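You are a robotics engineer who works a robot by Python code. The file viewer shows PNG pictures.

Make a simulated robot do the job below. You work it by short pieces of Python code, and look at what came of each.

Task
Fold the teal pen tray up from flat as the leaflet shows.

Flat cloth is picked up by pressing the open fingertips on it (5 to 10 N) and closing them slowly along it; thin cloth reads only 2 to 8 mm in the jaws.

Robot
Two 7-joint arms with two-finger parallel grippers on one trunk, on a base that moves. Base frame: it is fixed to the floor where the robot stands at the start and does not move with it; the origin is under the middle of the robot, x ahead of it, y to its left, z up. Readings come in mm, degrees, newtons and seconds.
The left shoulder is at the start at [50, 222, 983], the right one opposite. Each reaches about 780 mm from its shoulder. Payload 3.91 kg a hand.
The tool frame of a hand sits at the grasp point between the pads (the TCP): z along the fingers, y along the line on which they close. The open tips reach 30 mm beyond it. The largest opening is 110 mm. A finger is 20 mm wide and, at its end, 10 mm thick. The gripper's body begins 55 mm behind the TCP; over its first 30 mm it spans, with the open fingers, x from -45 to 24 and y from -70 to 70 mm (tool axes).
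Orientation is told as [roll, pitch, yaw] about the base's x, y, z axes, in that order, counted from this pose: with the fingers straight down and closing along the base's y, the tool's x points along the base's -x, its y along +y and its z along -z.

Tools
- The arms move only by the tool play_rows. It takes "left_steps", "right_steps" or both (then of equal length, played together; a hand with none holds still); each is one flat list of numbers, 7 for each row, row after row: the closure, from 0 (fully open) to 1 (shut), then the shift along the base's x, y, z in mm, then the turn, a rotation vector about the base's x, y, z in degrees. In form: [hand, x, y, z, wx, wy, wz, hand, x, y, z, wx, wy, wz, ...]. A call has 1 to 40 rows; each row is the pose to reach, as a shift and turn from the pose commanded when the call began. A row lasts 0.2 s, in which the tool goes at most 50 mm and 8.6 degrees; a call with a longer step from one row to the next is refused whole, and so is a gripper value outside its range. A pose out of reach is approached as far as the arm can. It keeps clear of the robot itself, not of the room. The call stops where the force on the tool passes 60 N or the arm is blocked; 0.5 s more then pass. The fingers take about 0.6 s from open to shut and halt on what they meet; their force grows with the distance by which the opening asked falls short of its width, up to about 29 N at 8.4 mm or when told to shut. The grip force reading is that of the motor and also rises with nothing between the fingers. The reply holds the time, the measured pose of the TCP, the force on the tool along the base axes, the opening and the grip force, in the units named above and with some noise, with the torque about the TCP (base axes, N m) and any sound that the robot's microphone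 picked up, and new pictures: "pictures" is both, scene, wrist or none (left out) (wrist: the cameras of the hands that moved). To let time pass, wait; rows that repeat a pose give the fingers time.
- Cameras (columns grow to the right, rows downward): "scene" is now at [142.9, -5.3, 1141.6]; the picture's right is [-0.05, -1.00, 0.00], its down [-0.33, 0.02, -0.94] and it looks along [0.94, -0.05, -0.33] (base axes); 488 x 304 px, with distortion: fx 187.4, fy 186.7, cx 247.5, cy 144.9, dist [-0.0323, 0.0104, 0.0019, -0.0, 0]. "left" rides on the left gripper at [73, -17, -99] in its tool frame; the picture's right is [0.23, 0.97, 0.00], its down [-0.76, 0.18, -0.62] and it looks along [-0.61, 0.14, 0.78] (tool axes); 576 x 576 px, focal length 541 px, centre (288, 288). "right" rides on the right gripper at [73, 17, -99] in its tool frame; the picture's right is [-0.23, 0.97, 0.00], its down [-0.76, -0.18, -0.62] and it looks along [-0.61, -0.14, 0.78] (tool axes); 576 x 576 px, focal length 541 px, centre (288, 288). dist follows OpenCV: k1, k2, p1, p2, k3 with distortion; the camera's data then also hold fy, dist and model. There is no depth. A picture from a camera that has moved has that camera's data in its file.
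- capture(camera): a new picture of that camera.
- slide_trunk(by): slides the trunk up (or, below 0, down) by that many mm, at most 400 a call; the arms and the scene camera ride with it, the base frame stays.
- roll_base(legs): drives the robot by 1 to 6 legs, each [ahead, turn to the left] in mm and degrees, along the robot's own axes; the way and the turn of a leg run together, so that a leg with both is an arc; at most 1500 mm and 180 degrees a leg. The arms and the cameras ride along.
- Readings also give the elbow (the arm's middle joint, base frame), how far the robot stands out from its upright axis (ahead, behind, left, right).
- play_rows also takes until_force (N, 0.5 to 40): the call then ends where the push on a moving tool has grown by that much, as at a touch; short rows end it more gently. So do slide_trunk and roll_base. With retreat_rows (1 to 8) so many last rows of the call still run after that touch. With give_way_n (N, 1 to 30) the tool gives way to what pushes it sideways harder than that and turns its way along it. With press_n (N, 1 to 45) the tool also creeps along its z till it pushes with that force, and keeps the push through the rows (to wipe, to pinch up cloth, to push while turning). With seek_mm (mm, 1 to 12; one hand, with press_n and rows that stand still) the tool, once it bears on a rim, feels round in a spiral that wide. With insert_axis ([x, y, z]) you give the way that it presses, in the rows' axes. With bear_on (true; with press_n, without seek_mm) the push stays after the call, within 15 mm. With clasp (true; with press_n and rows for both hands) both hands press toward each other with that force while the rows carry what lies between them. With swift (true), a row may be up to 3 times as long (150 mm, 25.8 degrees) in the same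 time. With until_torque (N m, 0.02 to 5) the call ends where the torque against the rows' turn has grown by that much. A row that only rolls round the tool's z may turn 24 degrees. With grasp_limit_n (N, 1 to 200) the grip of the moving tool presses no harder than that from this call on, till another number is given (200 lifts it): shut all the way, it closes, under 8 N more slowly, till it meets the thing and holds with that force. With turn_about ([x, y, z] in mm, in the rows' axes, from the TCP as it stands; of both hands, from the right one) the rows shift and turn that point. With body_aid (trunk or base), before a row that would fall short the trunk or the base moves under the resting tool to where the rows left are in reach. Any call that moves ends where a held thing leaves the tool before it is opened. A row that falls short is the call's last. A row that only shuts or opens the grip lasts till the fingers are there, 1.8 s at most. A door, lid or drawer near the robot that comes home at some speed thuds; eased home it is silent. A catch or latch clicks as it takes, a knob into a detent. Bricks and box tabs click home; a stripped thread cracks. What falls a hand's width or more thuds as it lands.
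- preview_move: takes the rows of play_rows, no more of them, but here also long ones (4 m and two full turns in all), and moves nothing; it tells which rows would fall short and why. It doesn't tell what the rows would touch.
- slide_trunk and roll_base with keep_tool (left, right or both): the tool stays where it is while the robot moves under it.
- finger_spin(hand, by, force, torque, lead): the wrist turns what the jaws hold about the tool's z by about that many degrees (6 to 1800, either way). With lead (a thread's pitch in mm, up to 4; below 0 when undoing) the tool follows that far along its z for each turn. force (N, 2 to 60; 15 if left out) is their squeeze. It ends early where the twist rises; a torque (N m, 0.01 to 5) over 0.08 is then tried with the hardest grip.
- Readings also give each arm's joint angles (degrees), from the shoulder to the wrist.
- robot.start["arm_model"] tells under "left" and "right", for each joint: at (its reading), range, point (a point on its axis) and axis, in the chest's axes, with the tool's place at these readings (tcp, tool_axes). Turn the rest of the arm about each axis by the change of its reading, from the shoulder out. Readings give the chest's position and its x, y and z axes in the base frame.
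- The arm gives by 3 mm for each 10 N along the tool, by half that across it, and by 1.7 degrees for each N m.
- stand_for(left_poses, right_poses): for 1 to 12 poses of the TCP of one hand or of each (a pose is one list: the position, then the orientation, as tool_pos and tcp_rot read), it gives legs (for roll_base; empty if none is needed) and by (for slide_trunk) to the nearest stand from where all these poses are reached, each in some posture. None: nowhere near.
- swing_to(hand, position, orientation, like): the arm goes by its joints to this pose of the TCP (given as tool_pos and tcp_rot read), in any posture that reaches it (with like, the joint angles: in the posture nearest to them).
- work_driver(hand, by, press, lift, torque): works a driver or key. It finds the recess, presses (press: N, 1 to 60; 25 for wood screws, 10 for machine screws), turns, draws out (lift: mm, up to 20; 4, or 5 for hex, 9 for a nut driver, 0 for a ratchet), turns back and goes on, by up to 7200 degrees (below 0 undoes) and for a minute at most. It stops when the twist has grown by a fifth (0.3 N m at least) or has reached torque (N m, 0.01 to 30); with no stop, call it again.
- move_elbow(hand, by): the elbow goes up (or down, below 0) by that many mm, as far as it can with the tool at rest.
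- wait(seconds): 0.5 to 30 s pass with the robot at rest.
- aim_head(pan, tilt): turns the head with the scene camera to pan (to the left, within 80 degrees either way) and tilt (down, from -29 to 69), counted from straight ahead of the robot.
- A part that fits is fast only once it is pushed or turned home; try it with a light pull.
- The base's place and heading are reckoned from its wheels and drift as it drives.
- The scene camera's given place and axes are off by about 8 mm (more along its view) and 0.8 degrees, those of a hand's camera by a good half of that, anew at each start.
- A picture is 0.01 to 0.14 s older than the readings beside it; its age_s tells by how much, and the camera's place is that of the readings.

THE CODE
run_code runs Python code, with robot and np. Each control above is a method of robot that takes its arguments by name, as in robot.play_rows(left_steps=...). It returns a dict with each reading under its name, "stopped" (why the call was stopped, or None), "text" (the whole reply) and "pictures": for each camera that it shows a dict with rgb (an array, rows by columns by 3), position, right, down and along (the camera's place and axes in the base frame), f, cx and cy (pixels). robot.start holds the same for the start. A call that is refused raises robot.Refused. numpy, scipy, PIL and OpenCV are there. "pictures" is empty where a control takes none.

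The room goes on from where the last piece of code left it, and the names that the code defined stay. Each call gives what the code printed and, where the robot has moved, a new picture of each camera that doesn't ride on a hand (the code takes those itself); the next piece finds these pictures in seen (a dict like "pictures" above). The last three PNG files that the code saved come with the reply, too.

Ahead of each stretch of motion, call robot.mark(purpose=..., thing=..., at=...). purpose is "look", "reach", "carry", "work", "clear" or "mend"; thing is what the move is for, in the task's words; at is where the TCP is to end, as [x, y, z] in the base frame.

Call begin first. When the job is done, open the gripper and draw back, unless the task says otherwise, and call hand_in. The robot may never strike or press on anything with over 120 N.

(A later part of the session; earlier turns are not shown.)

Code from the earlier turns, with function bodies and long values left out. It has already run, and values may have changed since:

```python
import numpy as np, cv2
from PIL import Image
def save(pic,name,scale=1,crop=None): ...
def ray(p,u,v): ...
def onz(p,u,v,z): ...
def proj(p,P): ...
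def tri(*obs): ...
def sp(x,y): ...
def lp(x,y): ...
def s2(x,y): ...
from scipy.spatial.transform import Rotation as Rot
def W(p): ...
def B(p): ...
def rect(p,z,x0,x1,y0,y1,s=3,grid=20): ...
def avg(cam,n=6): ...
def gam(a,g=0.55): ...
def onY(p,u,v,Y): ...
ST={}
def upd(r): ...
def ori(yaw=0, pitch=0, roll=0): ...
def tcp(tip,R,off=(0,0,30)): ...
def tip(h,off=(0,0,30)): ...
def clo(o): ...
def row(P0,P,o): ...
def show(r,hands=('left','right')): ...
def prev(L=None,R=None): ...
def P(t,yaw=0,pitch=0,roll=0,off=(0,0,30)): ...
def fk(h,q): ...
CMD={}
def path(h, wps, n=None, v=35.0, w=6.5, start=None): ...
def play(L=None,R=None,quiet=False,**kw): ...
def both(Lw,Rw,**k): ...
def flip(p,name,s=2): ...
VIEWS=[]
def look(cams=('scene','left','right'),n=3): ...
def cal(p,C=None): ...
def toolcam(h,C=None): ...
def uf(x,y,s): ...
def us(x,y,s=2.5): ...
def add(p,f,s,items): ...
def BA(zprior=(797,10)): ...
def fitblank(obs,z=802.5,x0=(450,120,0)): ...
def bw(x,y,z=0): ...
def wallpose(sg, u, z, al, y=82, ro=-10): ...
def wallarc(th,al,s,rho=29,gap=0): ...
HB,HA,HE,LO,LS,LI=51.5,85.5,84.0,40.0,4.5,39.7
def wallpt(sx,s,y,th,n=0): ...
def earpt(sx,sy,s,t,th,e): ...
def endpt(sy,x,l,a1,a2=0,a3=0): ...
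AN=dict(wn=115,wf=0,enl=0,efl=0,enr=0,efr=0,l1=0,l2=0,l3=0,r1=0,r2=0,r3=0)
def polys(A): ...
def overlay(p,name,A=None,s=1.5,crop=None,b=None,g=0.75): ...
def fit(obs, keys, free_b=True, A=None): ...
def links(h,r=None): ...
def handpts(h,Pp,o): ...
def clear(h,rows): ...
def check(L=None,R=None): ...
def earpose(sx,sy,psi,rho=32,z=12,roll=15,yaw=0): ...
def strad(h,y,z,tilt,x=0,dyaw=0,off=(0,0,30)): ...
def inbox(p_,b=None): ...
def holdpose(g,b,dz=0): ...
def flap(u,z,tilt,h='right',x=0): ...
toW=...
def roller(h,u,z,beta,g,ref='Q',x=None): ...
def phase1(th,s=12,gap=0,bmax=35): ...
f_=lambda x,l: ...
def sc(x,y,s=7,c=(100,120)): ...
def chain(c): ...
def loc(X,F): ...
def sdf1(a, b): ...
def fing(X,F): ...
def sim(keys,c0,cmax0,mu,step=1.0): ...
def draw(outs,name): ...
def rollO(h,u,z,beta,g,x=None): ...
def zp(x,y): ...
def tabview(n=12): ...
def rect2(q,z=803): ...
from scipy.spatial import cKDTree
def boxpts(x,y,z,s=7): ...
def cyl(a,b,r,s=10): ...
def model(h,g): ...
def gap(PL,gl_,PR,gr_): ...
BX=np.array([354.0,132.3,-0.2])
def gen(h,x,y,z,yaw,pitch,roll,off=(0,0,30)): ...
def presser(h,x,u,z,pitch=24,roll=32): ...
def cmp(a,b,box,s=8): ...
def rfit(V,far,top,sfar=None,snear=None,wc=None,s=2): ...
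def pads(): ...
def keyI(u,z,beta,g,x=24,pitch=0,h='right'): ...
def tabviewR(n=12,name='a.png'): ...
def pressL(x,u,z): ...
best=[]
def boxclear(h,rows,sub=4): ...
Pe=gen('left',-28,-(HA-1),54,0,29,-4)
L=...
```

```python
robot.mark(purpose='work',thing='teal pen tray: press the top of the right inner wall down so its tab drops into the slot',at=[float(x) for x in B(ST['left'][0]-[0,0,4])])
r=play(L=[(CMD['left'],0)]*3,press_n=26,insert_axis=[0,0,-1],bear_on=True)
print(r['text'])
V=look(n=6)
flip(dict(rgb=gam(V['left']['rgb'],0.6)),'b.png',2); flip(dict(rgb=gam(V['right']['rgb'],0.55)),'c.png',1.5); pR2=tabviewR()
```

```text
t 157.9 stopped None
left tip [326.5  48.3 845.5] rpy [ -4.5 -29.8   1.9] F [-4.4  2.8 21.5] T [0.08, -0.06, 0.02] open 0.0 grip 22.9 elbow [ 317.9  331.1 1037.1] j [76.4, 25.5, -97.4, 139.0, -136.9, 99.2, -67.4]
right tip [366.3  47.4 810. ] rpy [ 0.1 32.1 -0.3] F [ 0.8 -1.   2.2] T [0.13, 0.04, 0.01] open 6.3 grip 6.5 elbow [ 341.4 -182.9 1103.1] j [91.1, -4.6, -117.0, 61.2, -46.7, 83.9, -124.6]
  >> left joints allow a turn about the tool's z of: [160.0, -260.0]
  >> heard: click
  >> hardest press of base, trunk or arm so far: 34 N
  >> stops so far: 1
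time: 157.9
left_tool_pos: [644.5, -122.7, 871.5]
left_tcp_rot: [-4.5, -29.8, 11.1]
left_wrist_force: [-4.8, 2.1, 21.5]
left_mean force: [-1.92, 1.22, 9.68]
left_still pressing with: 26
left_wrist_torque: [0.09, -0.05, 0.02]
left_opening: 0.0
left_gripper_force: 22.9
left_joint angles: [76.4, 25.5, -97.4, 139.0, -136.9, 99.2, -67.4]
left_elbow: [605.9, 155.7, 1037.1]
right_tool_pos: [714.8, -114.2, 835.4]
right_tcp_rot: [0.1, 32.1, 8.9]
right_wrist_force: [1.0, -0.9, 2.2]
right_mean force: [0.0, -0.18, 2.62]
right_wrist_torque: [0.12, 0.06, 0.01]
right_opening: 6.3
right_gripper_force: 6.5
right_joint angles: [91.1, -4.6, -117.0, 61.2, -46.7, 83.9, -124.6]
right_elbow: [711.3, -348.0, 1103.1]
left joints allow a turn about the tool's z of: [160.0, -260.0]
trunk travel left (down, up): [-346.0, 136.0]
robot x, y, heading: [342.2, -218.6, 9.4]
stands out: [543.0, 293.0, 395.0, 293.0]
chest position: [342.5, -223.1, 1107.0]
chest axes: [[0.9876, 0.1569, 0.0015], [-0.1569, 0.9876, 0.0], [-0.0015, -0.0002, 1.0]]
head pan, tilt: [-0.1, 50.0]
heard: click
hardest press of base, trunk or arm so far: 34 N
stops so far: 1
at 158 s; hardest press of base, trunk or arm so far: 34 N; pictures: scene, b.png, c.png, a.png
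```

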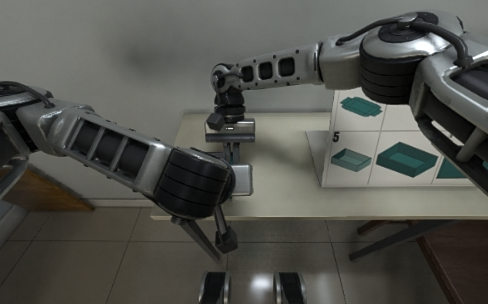

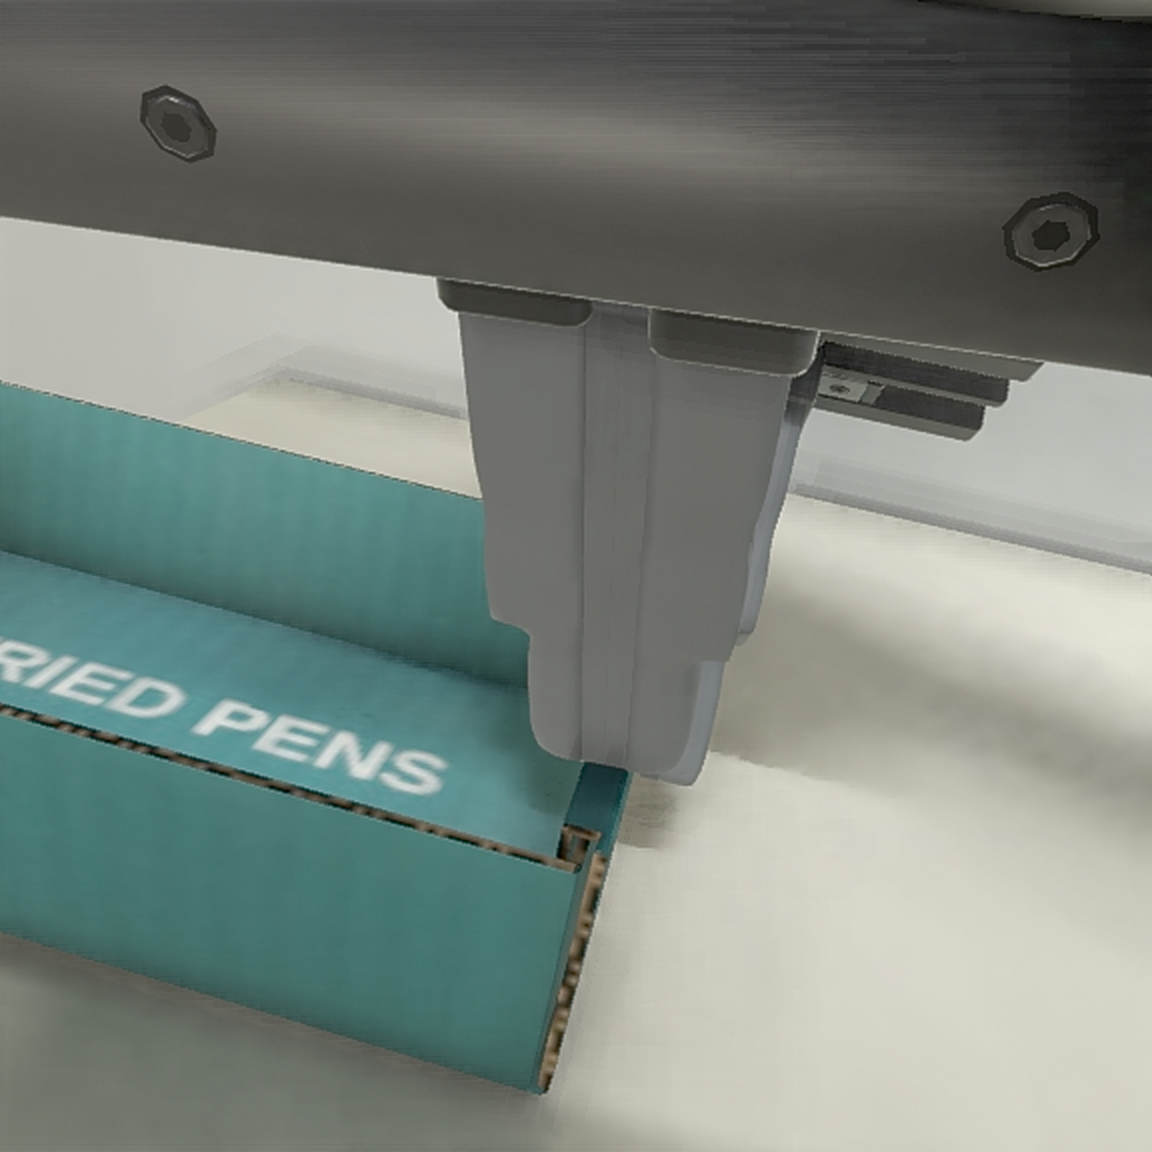

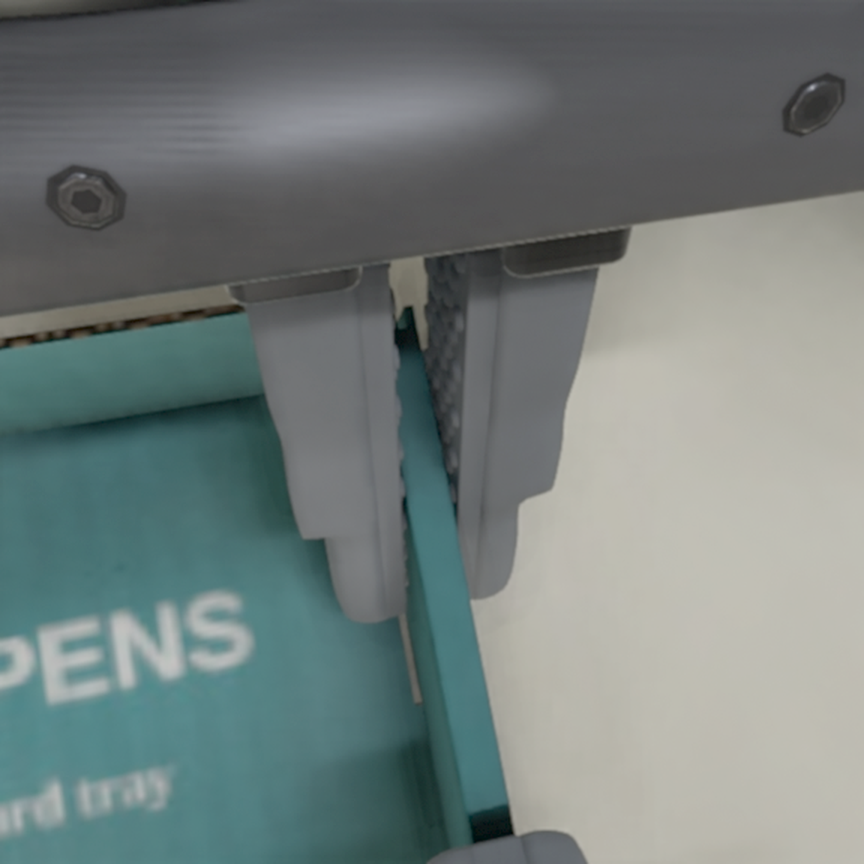

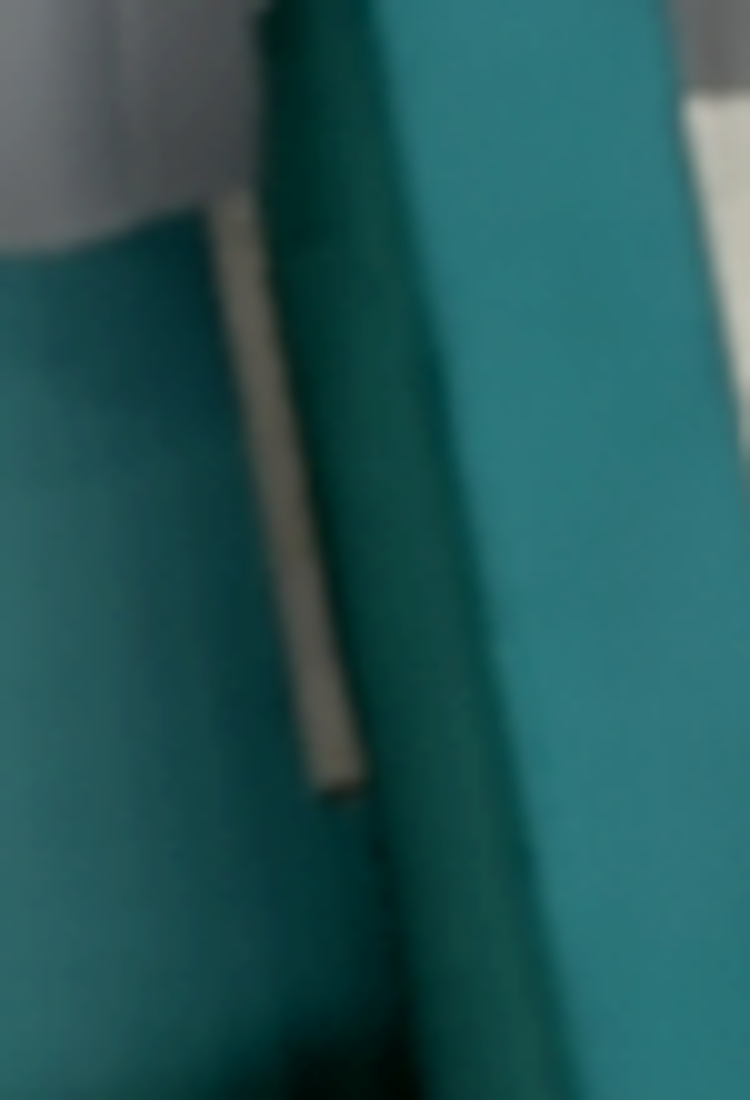

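```python
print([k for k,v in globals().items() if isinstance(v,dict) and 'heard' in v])
robot.mark(purpose='clear',thing='teal pen tray: let go of the right end wall',at=[float(x) for x in B(ST['right'][0])])
r=play(R=[(CMD['right'],24)],grasp_limit_n=200)
print(r.get('left_still pressing with'))
pA=avg('left',8)
CMD['left']=None
P0=ST['left']; L=[((P0[0]+np.array([0,0,dz]),P0[1]),0) for dz in(6,14,18)]
robot.mark(purpose='clear',thing='teal pen tray: lift off the right rim',at=[float(x) for x in B(L[-1][0][0])])
r=play(L=L)
V=look(n=8)
flip(dict(rgb=gam(V['left']['rgb'],0.6)),'b.png',2); flip(dict(rgb=gam(V['right']['rgb'],0.55)),'c.png',2)
f=lambda p,box:Image.fromarray(gam(p['rgb'],0.6)[::-1,::-1]).crop(box).resize((600,900),Image.BICUBIC)
im=Image.new('RGB',(1200,900)); im.paste(f(pA,(265,390,325,480)),(0,0)); im.paste(f(V['left'],(240,430,300,520)),(600,0)); im.save('a.png')
```

```text
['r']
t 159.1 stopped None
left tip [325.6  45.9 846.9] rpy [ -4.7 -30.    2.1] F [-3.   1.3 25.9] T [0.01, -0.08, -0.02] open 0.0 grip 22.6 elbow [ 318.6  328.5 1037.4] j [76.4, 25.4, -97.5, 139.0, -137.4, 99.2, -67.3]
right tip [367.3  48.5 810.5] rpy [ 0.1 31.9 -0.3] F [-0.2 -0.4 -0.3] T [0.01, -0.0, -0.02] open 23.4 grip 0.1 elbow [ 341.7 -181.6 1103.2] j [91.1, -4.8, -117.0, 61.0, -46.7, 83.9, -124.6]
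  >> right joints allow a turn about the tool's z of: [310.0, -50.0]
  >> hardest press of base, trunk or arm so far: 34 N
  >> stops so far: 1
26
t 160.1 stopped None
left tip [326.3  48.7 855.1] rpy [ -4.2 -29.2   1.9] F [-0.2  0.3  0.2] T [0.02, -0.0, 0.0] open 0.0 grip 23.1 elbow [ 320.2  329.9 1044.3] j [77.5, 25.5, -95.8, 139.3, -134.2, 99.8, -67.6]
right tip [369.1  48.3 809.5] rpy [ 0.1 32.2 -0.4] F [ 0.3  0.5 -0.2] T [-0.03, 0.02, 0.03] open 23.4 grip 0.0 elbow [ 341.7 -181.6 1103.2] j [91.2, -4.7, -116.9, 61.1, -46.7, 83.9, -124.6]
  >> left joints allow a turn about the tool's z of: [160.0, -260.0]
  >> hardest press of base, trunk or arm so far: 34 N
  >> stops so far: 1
at 160 s; hardest press of base, trunk or arm so far: 34 N; pictures: scene, b.png, c.png, a.png
```

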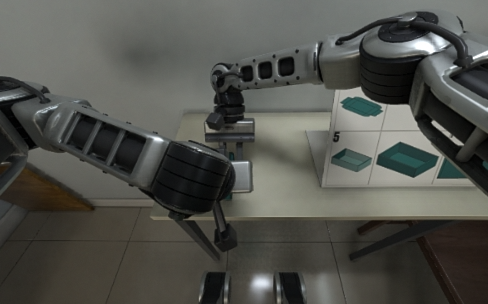

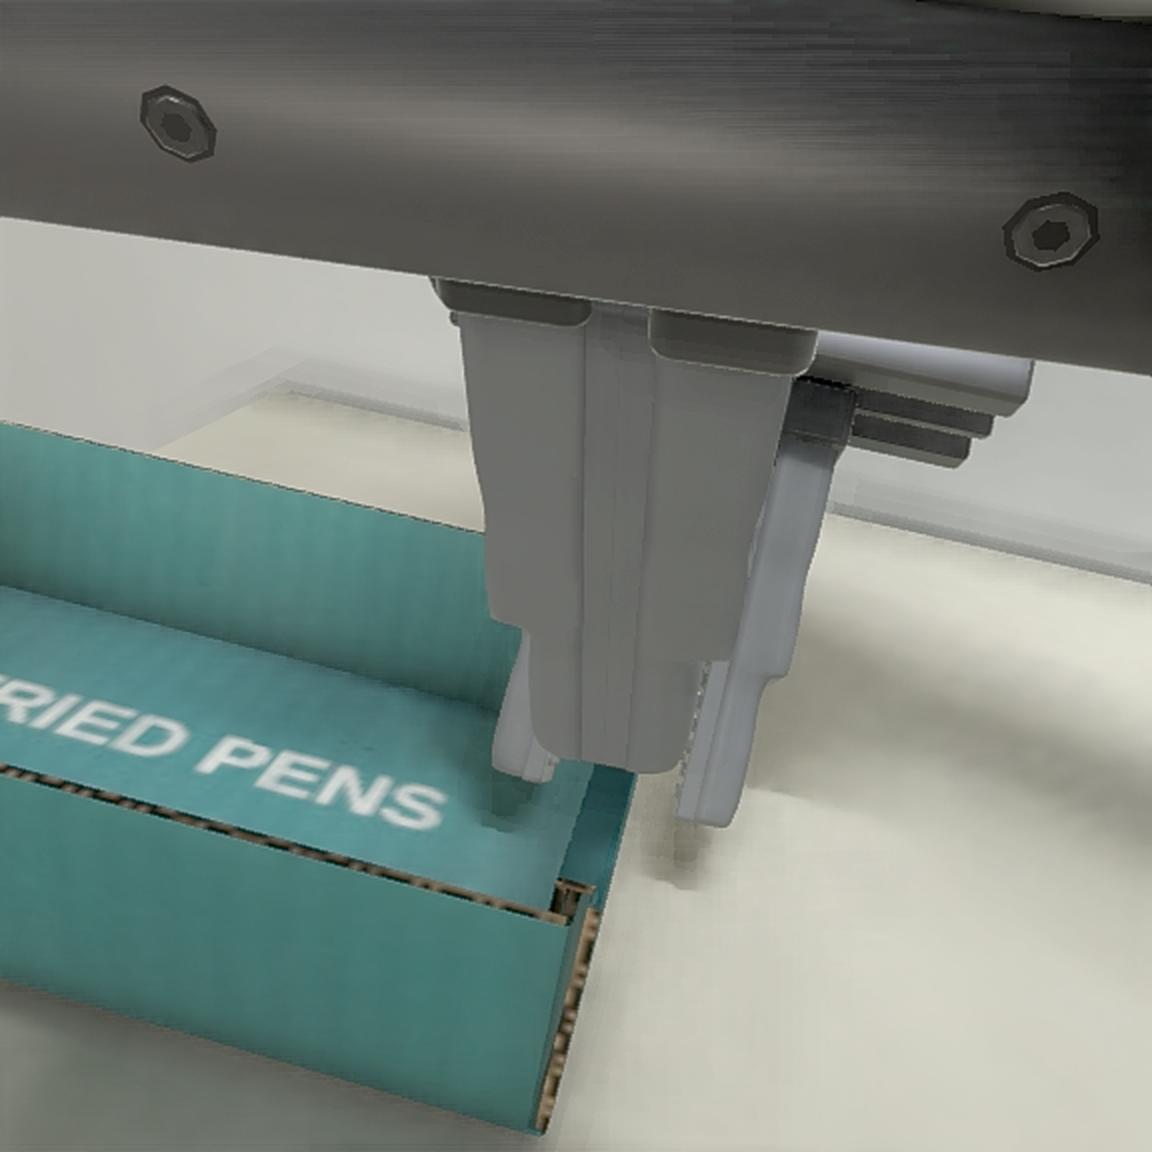

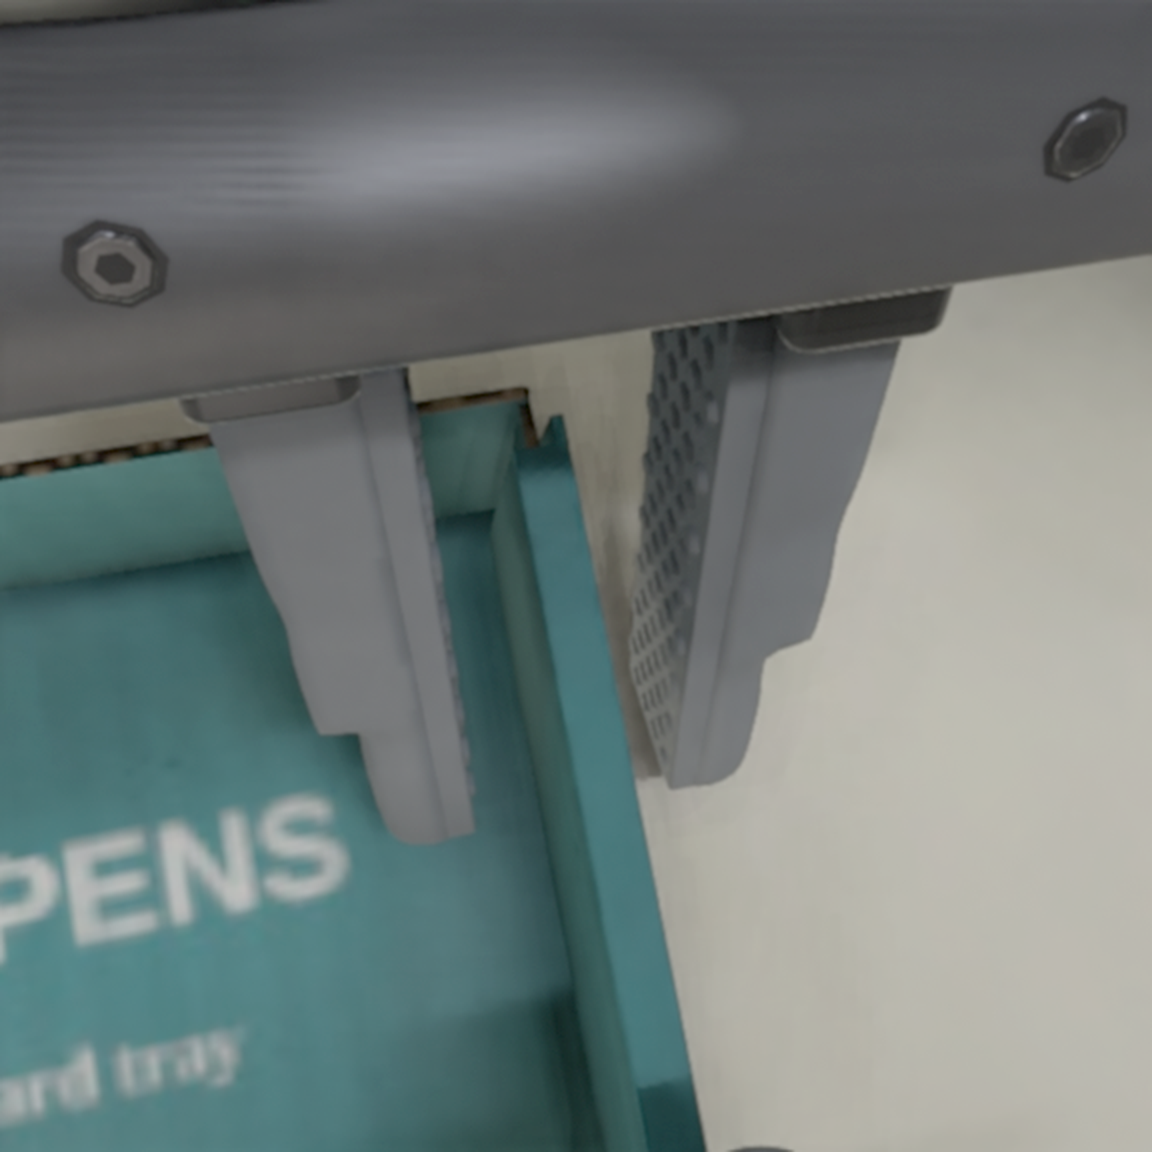

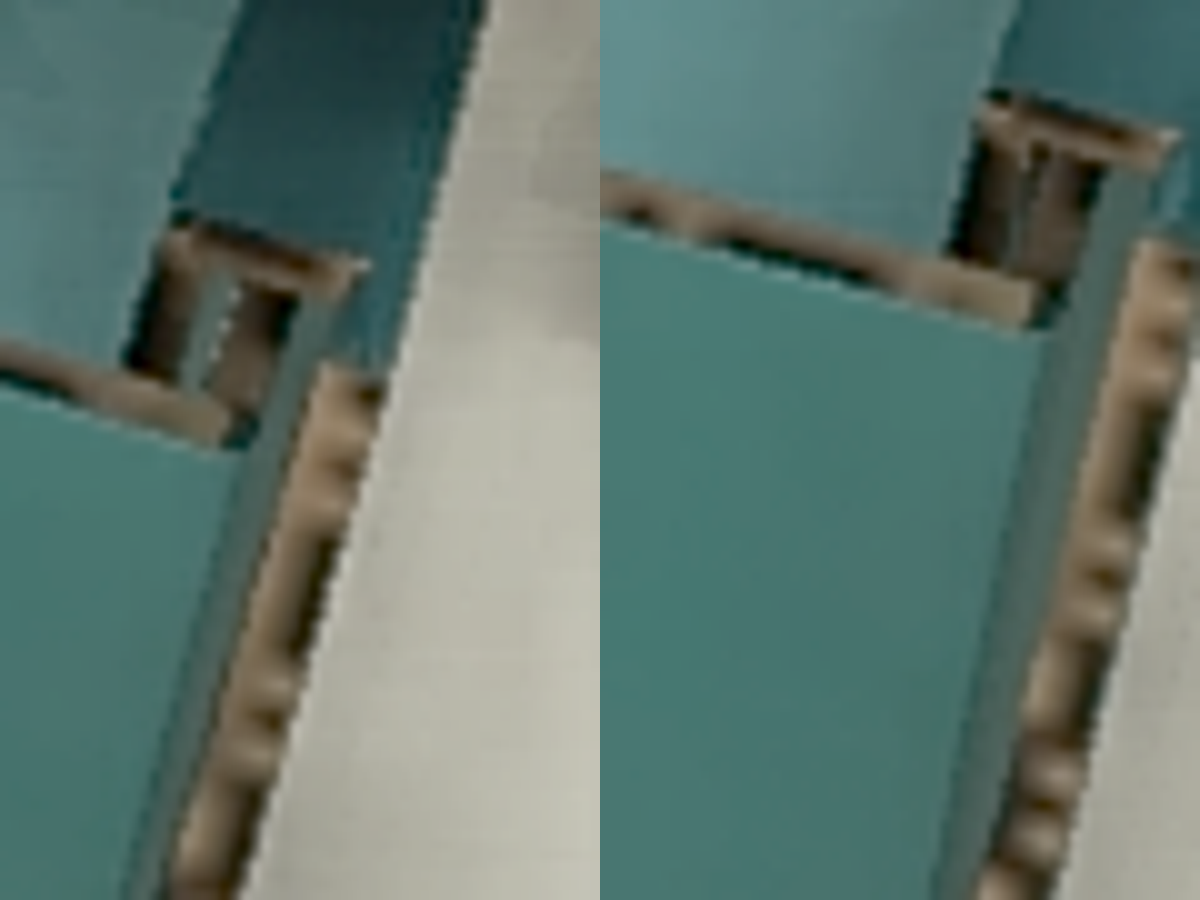

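```python
print(len(VIEWS))
for i,v in enumerate(VIEWS[-14:]):
    if 'left' in v: print(len(VIEWS)-14+i,np.round(v['left']['tool'][0]+v['left']['tool'][1]@[0,0,30]))
idx=[i for i,v in enumerate(VIEWS) if 'left' in v and abs((v['left']['tool'][0]+v['left']['tool'][1]@[0,0,30])-[354.6,158.2,810.8]).max()<1.5]
print(idx)
def rect(p,xplane,y0,y1,z0,z1,s=40,b=None):
    ys=np.linspace(y0,y1,int(abs(y1-y0)*s)); zs=np.linspace(z1,z0,int((z1-z0)*s))
    Y,Z=np.meshgrid(ys,zs); pts=np.c_[np.full(Y.size,xplane),Y.ravel(),Z.ravel()]
    uv=proj(cal(p),B(toW(pts,BX))).astype(np.float32).reshape(Y.shape+(2,))
    return cv2.remap(gam(p['rgb'],0.6),uv[...,0],uv[...,1],cv2.INTER_CUBIC)
a=rect(VIEWS[idx[0]]['left'],-49,96,72,28,52,s=20)
b_=rect(VIEWS[-3]['left'],-49,-72,-96,28,52,s=20); c=rect(VIEWS[-1]['left'],-49,-72,-96,28,52,s=20)
Image.fromarray(np.hstack([a,b_,c])).save('a.png')
```

```text
53
39 [367. 216. 811.]
40 [367. 216. 810.]
41 [367. 216. 811.]
42 [367. 217. 810.]
43 [355. 158. 811.]
44 [354. 159. 805.]
45 [354. 159. 805.]
46 [354. 159. 806.]
47 [354. 159. 806.]
48 [354. 159. 806.]
49 [356. 157. 804.]
50 [326.  48. 853.]
51 [326.  48. 846.]
52 [326.  49. 855.]
[43]
at 160 s; hardest press of base, trunk or arm so far: 34 N; pictures: a.png
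```

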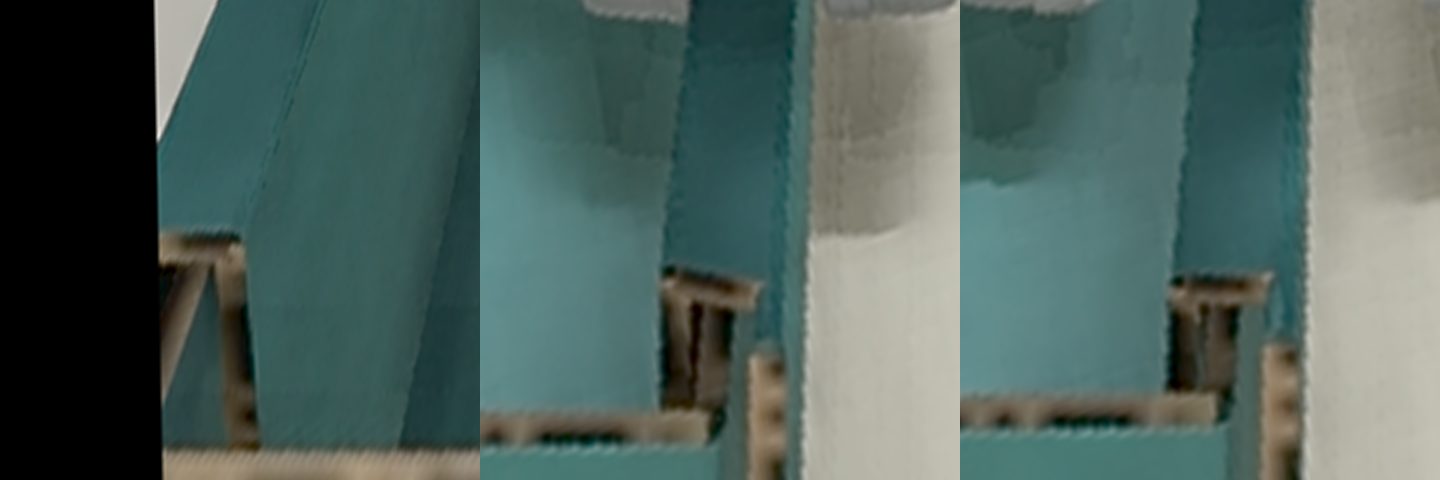

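```python
CMD['left']=None; CMD['right']=None
Rw=[(gen('right',18,-84.5,54,0,-30,0),24),(gen('right',12,-125,82,0,-20,2),40),(P((320,-50,930),0,0,5),60)]
R=path('right',Rw,v=32,w=5.5)
Lw=[(gen('left',-28,-72,61,0,24,-1),0),(gen('left',-20,-25,66,0,12,2),0),(gen('left',-6,50,64,0,2,6),0),(gen('left',0,HA-2,49,0,0,8),0)]
L=[(ST['left'],0)]*3+path('left',Lw,v=32,w=5.5)
n=max(len(L),len(R)); R=path('right',Rw,n=max(len(R),n-2),v=32,w=5.5)
LL_=L+[L[-1]]*(n-len(L)); RR_=R+[R[-1]]*(n-len(R))
print(len(L),len(R),[round(gap(a[0],a[1],b[0],b[1])) for a,b in zip(LL_,RR_)])
ok=check(L,R); print(boxclear('left',L),boxclear('right',R))
```

```text
12 10 [34, 26, 26, 27, 21, 19, 9, 42, 78, 111, 129, 141]
every row is in reach
left 12 rows clear: wall 211 leaflet 182 body over table 113
right 12 rows clear: wall 78 leaflet 58 body over table 77
[4, 4, 4, 6, 11, 15, 27, 35, 38, 32, 17, 5] [0, 0, 1, 16, 29, 43, 59, 74, 86, 96]
at 160 s; hardest press of base, trunk or arm so far: 34 N; pictures: scene
```

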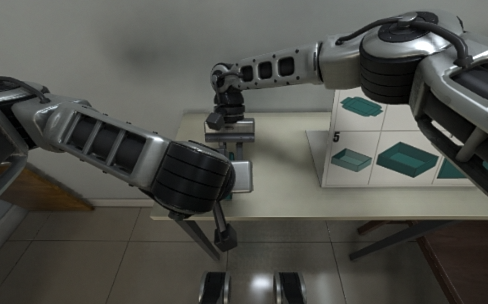

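```python
Rw=[(gen('right',16,-84.0,58,0,-31,0),24),(gen('right',12,-125,82,0,-26,0),36),(P((335,-45,925),0,-6,0),60)]
R=path('right',Rw,n=11,v=32,w=5.5)
Lw=[(gen('left',-30,-72,61,0,26,-1),0),(gen('left',-22,-25,64,0,15,2),0),(gen('left',-6,50,64,0,3,6),0),(gen('left',0,HA-2,49,0,0,8),0)]
L=[(ST['left'],0)]*2+path('left',Lw,v=32,w=5.5)
n=max(len(L),len(R))
LL_=L+[L[-1]]*(n-len(L)); RR_=R+[R[-1]]*(n-len(R))
gp=[round(gap(a[0],a[1],b[0],b[1])) for a,b in zip(LL_,RR_)]; print(len(L),len(R),gp)
ok=check(L,R); print(boxclear('left',L))
print([np.round(inbox(p[0]+p[1]@[0,0,30])).tolist() for p,g in R[:5]])
if ok and min(gp)>=18:
    robot.mark(purpose='reach',thing='teal pen tray: top of the left inner wall (right hand draws clear)',at=[float(x) for x in B(L[-1][0][0])])
    r=play(L,R)
    V=look(n=6)
    flip(dict(rgb=gam(V['left']['rgb'],0.6)),'b.png',2)
    overlay(V['scene'],'a.png',A=dict(AN,wn=84,wf=85,enr=90,efr=90,r1=90,r2=90,r3=90),s=6,crop=(120,110,280,230))
```

```text
11 11 [34, 25, 26, 27, 26, 28, 26, 60, 88, 111, 125]
every row is in reach
left 11 rows clear: wall 211 leaflet 182 body over table 113
right 11 rows clear: wall 78 leaflet 58 body over table 75
[4, 4, 6, 12, 18, 29, 33, 37, 30, 16, 5]
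[[16.0, -84.0, 25.0], [16.0, -84.0, 43.0], [16.0, -84.0, 58.0], [15.0, -98.0, 70.0], [12.0, -122.0, 80.0]]
t 163.5 stopped None
left tip [352.4 215.  849.8] rpy [ 8.1  0.2 -0.3] F [-0.4  0.4 -0.2] T [0.02, 0.02, 0.02] open 0.0 grip 23.1 elbow [ 239.8  449.1 1075.4] j [80.9, 53.8, -87.2, 124.7, -99.6, 96.9, -109.6]
right tip [334.5 -44.2 925. ] rpy [0.2 6.  0. ] F [ 0.5 -0.4  0.3] T [0.01, -0.02, -0.01] open 60.0 grip 0.0 elbow [ 295.  -306.6 1247.3] j [121.8, 20.0, -116.0, 112.8, -59.8, 68.2, -101.5]
  >> left joints allow a turn about the tool's z of: [60.0, -280.0]
  >> right joints allow a turn about the tool's z of: [310.0, -80.0]
  >> hardest press of base, trunk or arm so far: 34 N
  >> stops so far: 1
at 164 s; hardest press of base, trunk or arm so far: 34 N; pictures: scene, b.png, a.png
```

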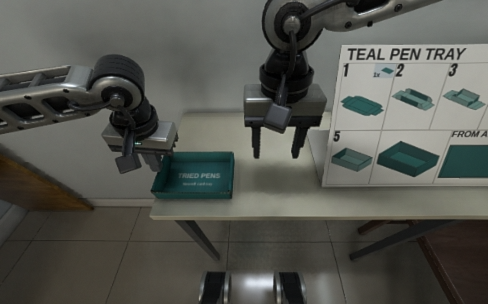

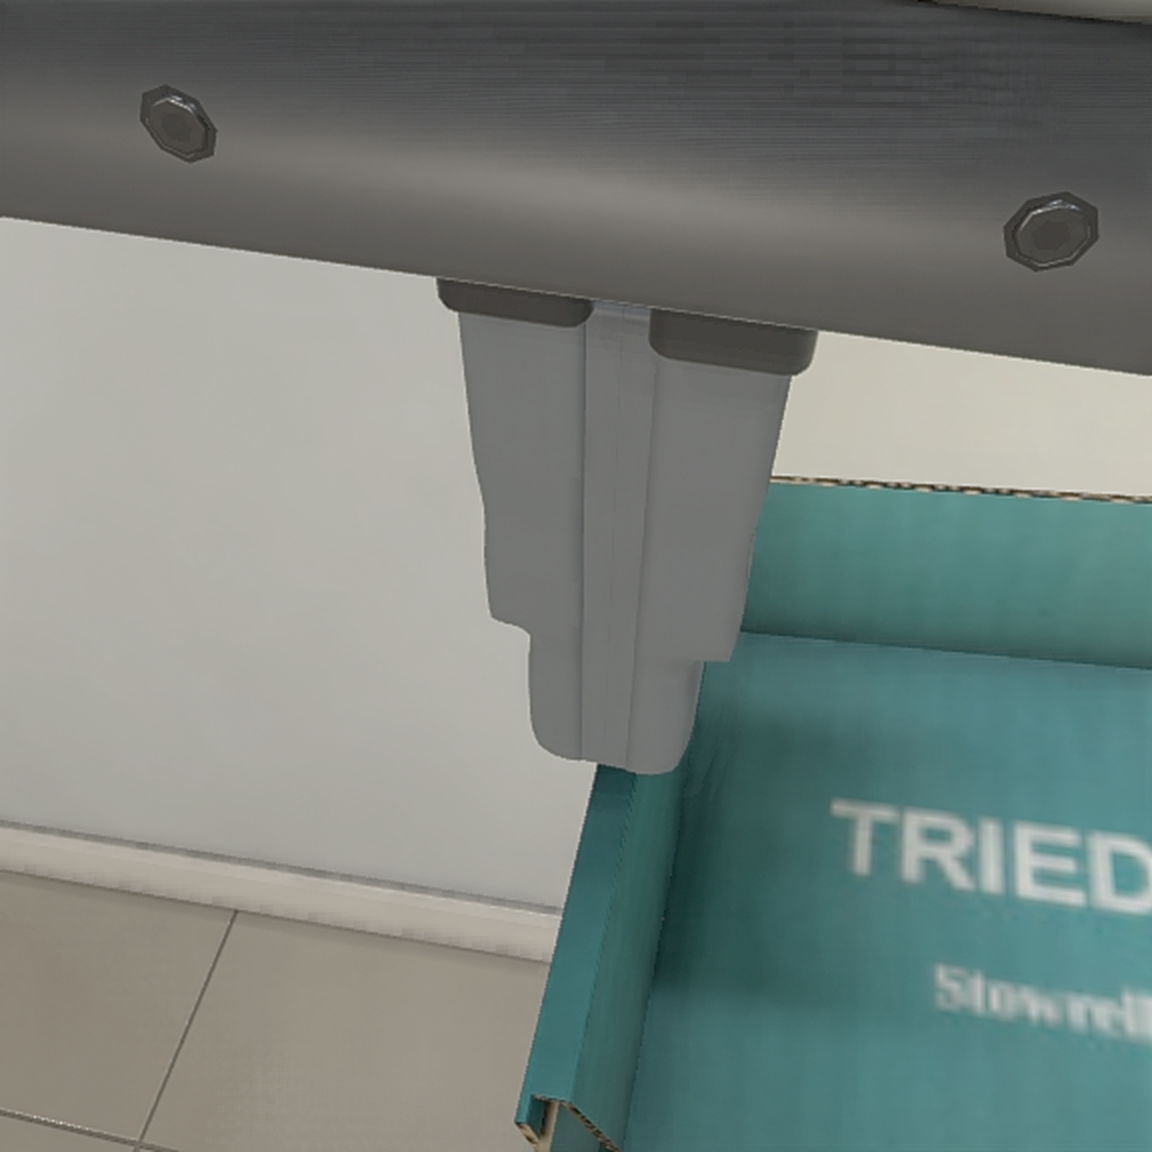

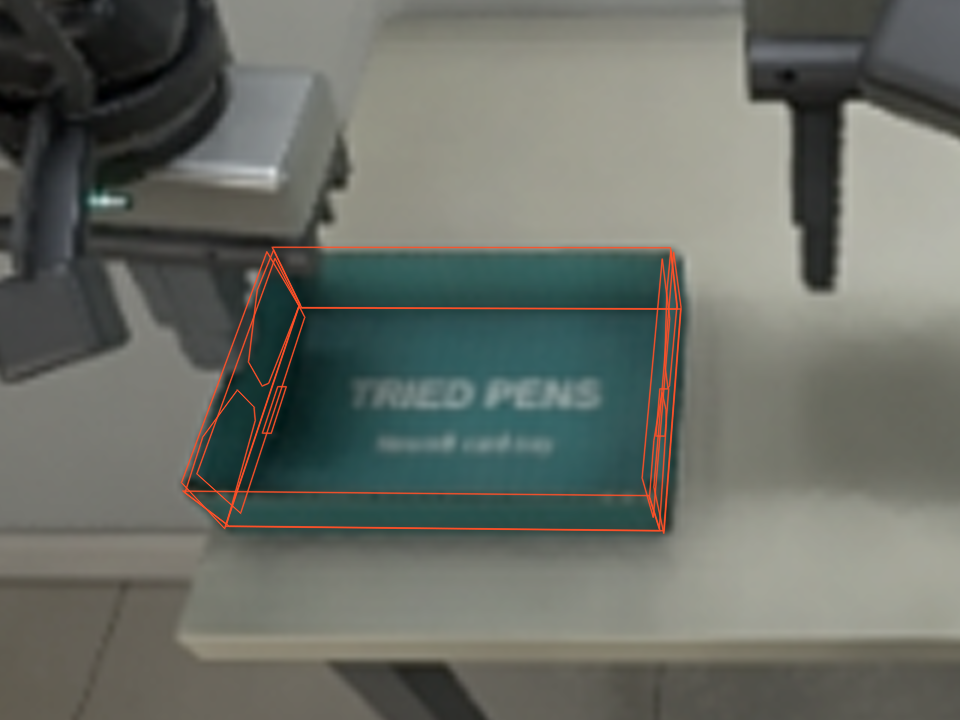

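```python
pB=V['left']
robot.mark(purpose='work',thing='teal pen tray: press the left tab home',at=[float(x) for x in B(ST['left'][0]-[0,0,6])])
r=play(L=[(CMD['left'],0)]*5,press_n=26,insert_axis=[0,0,-1])
print(r.get('heard'),r.get('left_mean force'))
V=look(('left',),n=8)
flip(dict(rgb=gam(V['left']['rgb'],0.6)),'b.png',2)
a=rect(pB,-49,96,72,28,52,s=20); c=rect(V['left'],-49,96,72,28,52,s=20)
Image.fromarray(np.hstack([a,c])).save('a.png')
```

```text
t 164.7 stopped None
left tip [353.4 214.3 841. ] rpy [ 8.1 -0.3 -0.5] F [-1.4  1.2 26. ] T [0.09, 0.19, 0.0] open 0.0 grip 22.8 elbow [ 243.4  450.  1069.7] j [79.5, 53.5, -87.8, 124.3, -101.6, 95.9, -109.5]
right tip [332.2 -46.2 923.7] rpy [0.2 5.6 0. ] F [-0.6  0.7  0.6] T [-0.02, 0.02, 0.0] open 60.0 grip 0.1 elbow [ 294.9 -310.2 1246.6] j [121.8, 20.0, -116.1, 113.0, -60.0, 68.0, -101.3]
  >> left joints allow a turn about the tool's z of: [60.0, -290.0]
  >> hardest press of base, trunk or arm so far: 34 N
  >> stops so far: 1
None [-1.04, 0.39, 12.36]
at 165 s; hardest press of base, trunk or arm so far: 34 N; pictures: scene, b.png, a.png
```

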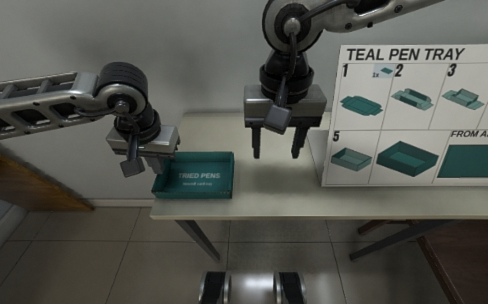

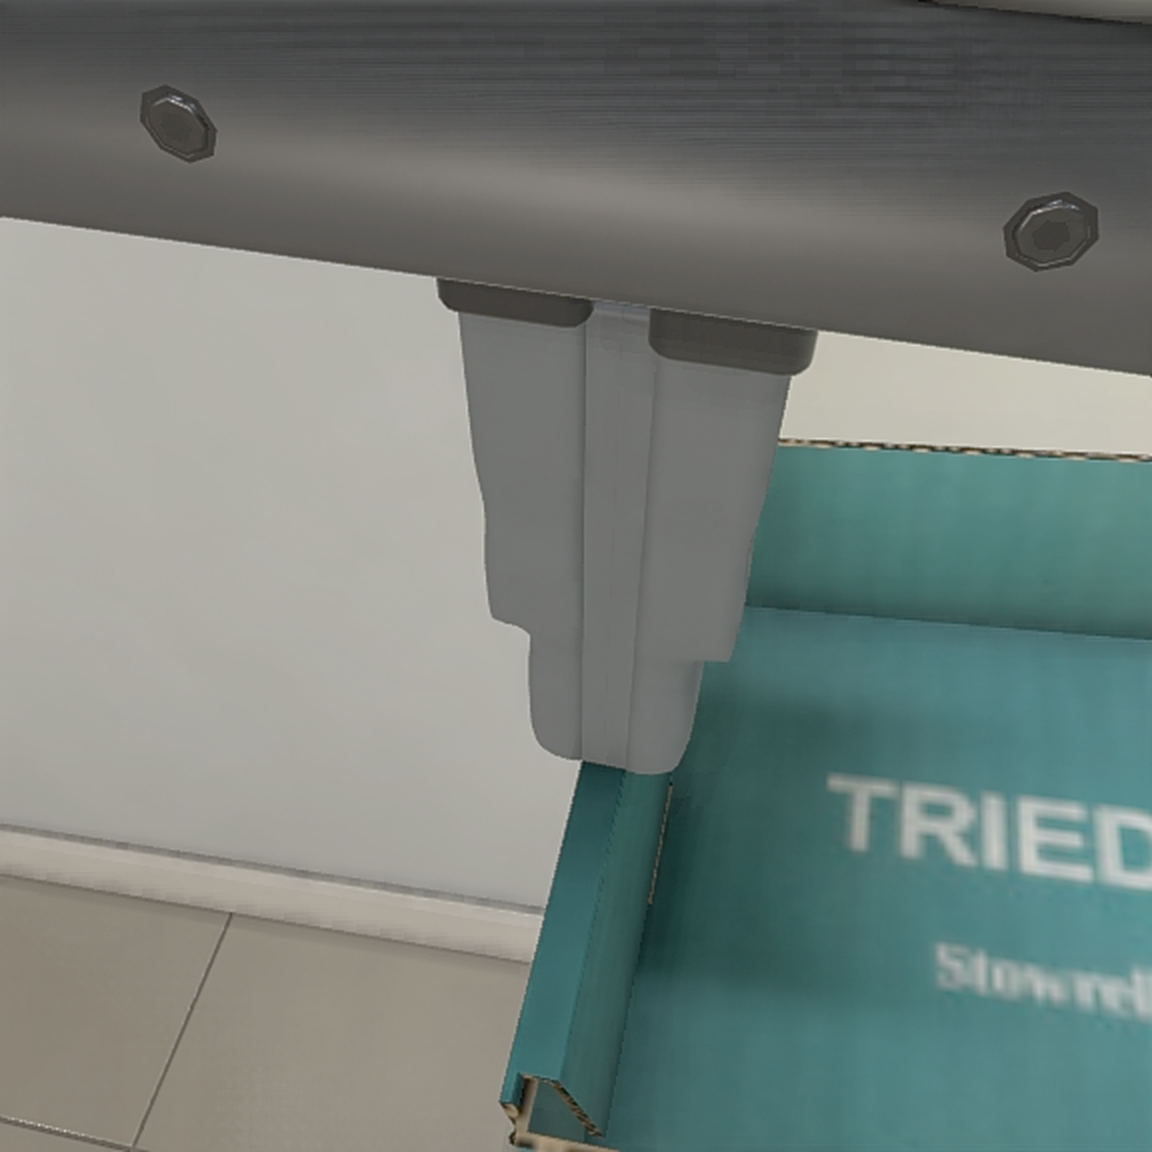

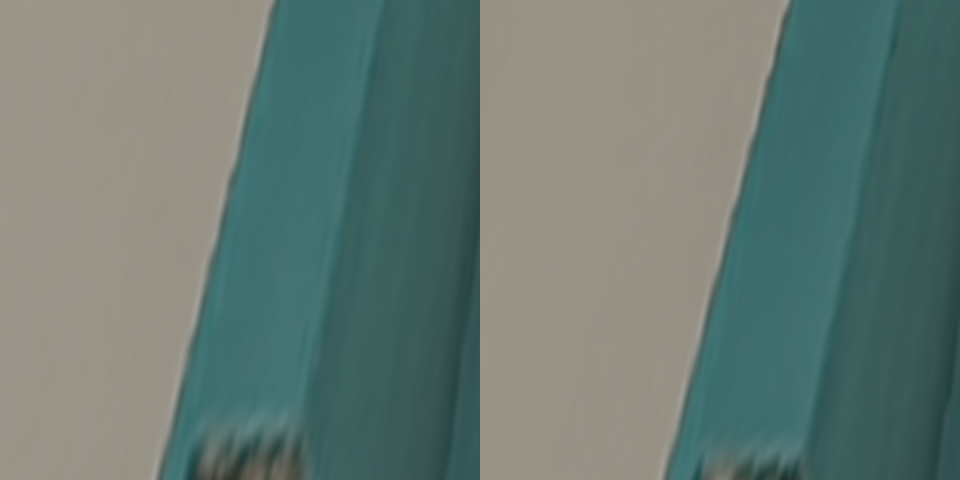

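```python
CMD['left']=None; P0=ST['left']
L=path('left',[((P0[0]+np.array([0,0,26]),P0[1]),0),(P((352,225,895),0,0,6),24),(P((345,250,945),0,0,0),60)],v=26,w=5.5)
if check(L=L):
    robot.mark(purpose='clear',thing='teal pen tray',at=[float(x) for x in B(L[-1][0][0])])
    r=play(L=L)
    V=look(n=10)
    flip(dict(rgb=gam(V['left']['rgb'],0.6)),'b.png',2); flip(dict(rgb=gam(V['right']['rgb'],0.6)),'c.png',1.5)
    save(dict(rgb=gam(V['scene']['rgb'],0.6)),'a.png',4,(130,30,488,230))
```

```text
every row is in reach
left 7 rows clear: wall 212 leaflet 305 body over table 129
t 166.5 stopped None
left tip [343.1 250.2 936.3] rpy [-0.1  0.4  0.1] F [-0.1  0.1 -0.6] T [0.0, 0.0, 0.0] open 60.3 grip 0.0 elbow [ 186.4  486.  1101.1] j [87.6, 66.6, -76.0, 126.0, -83.3, 100.1, -119.7]
right tip [334.6 -45.5 924.8] rpy [ 0.1  5.7 -0. ] F [ 0.2 -0.4 -0.4] T [-0.01, 0.03, 0.01] open 60.0 grip 0.2 elbow [ 296.2 -307.5 1247.4] j [121.9, 20.0, -116.0, 113.0, -59.9, 68.1, -101.3]
  >> left joints allow a turn about the tool's z of: [50.0, -290.0]
  >> hardest press of base, trunk or arm so far: 34 N
  >> stops so far: 1
at 167 s; hardest press of base, trunk or arm so far: 34 N; pictures: scene, b.png, c.png, a.png
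```

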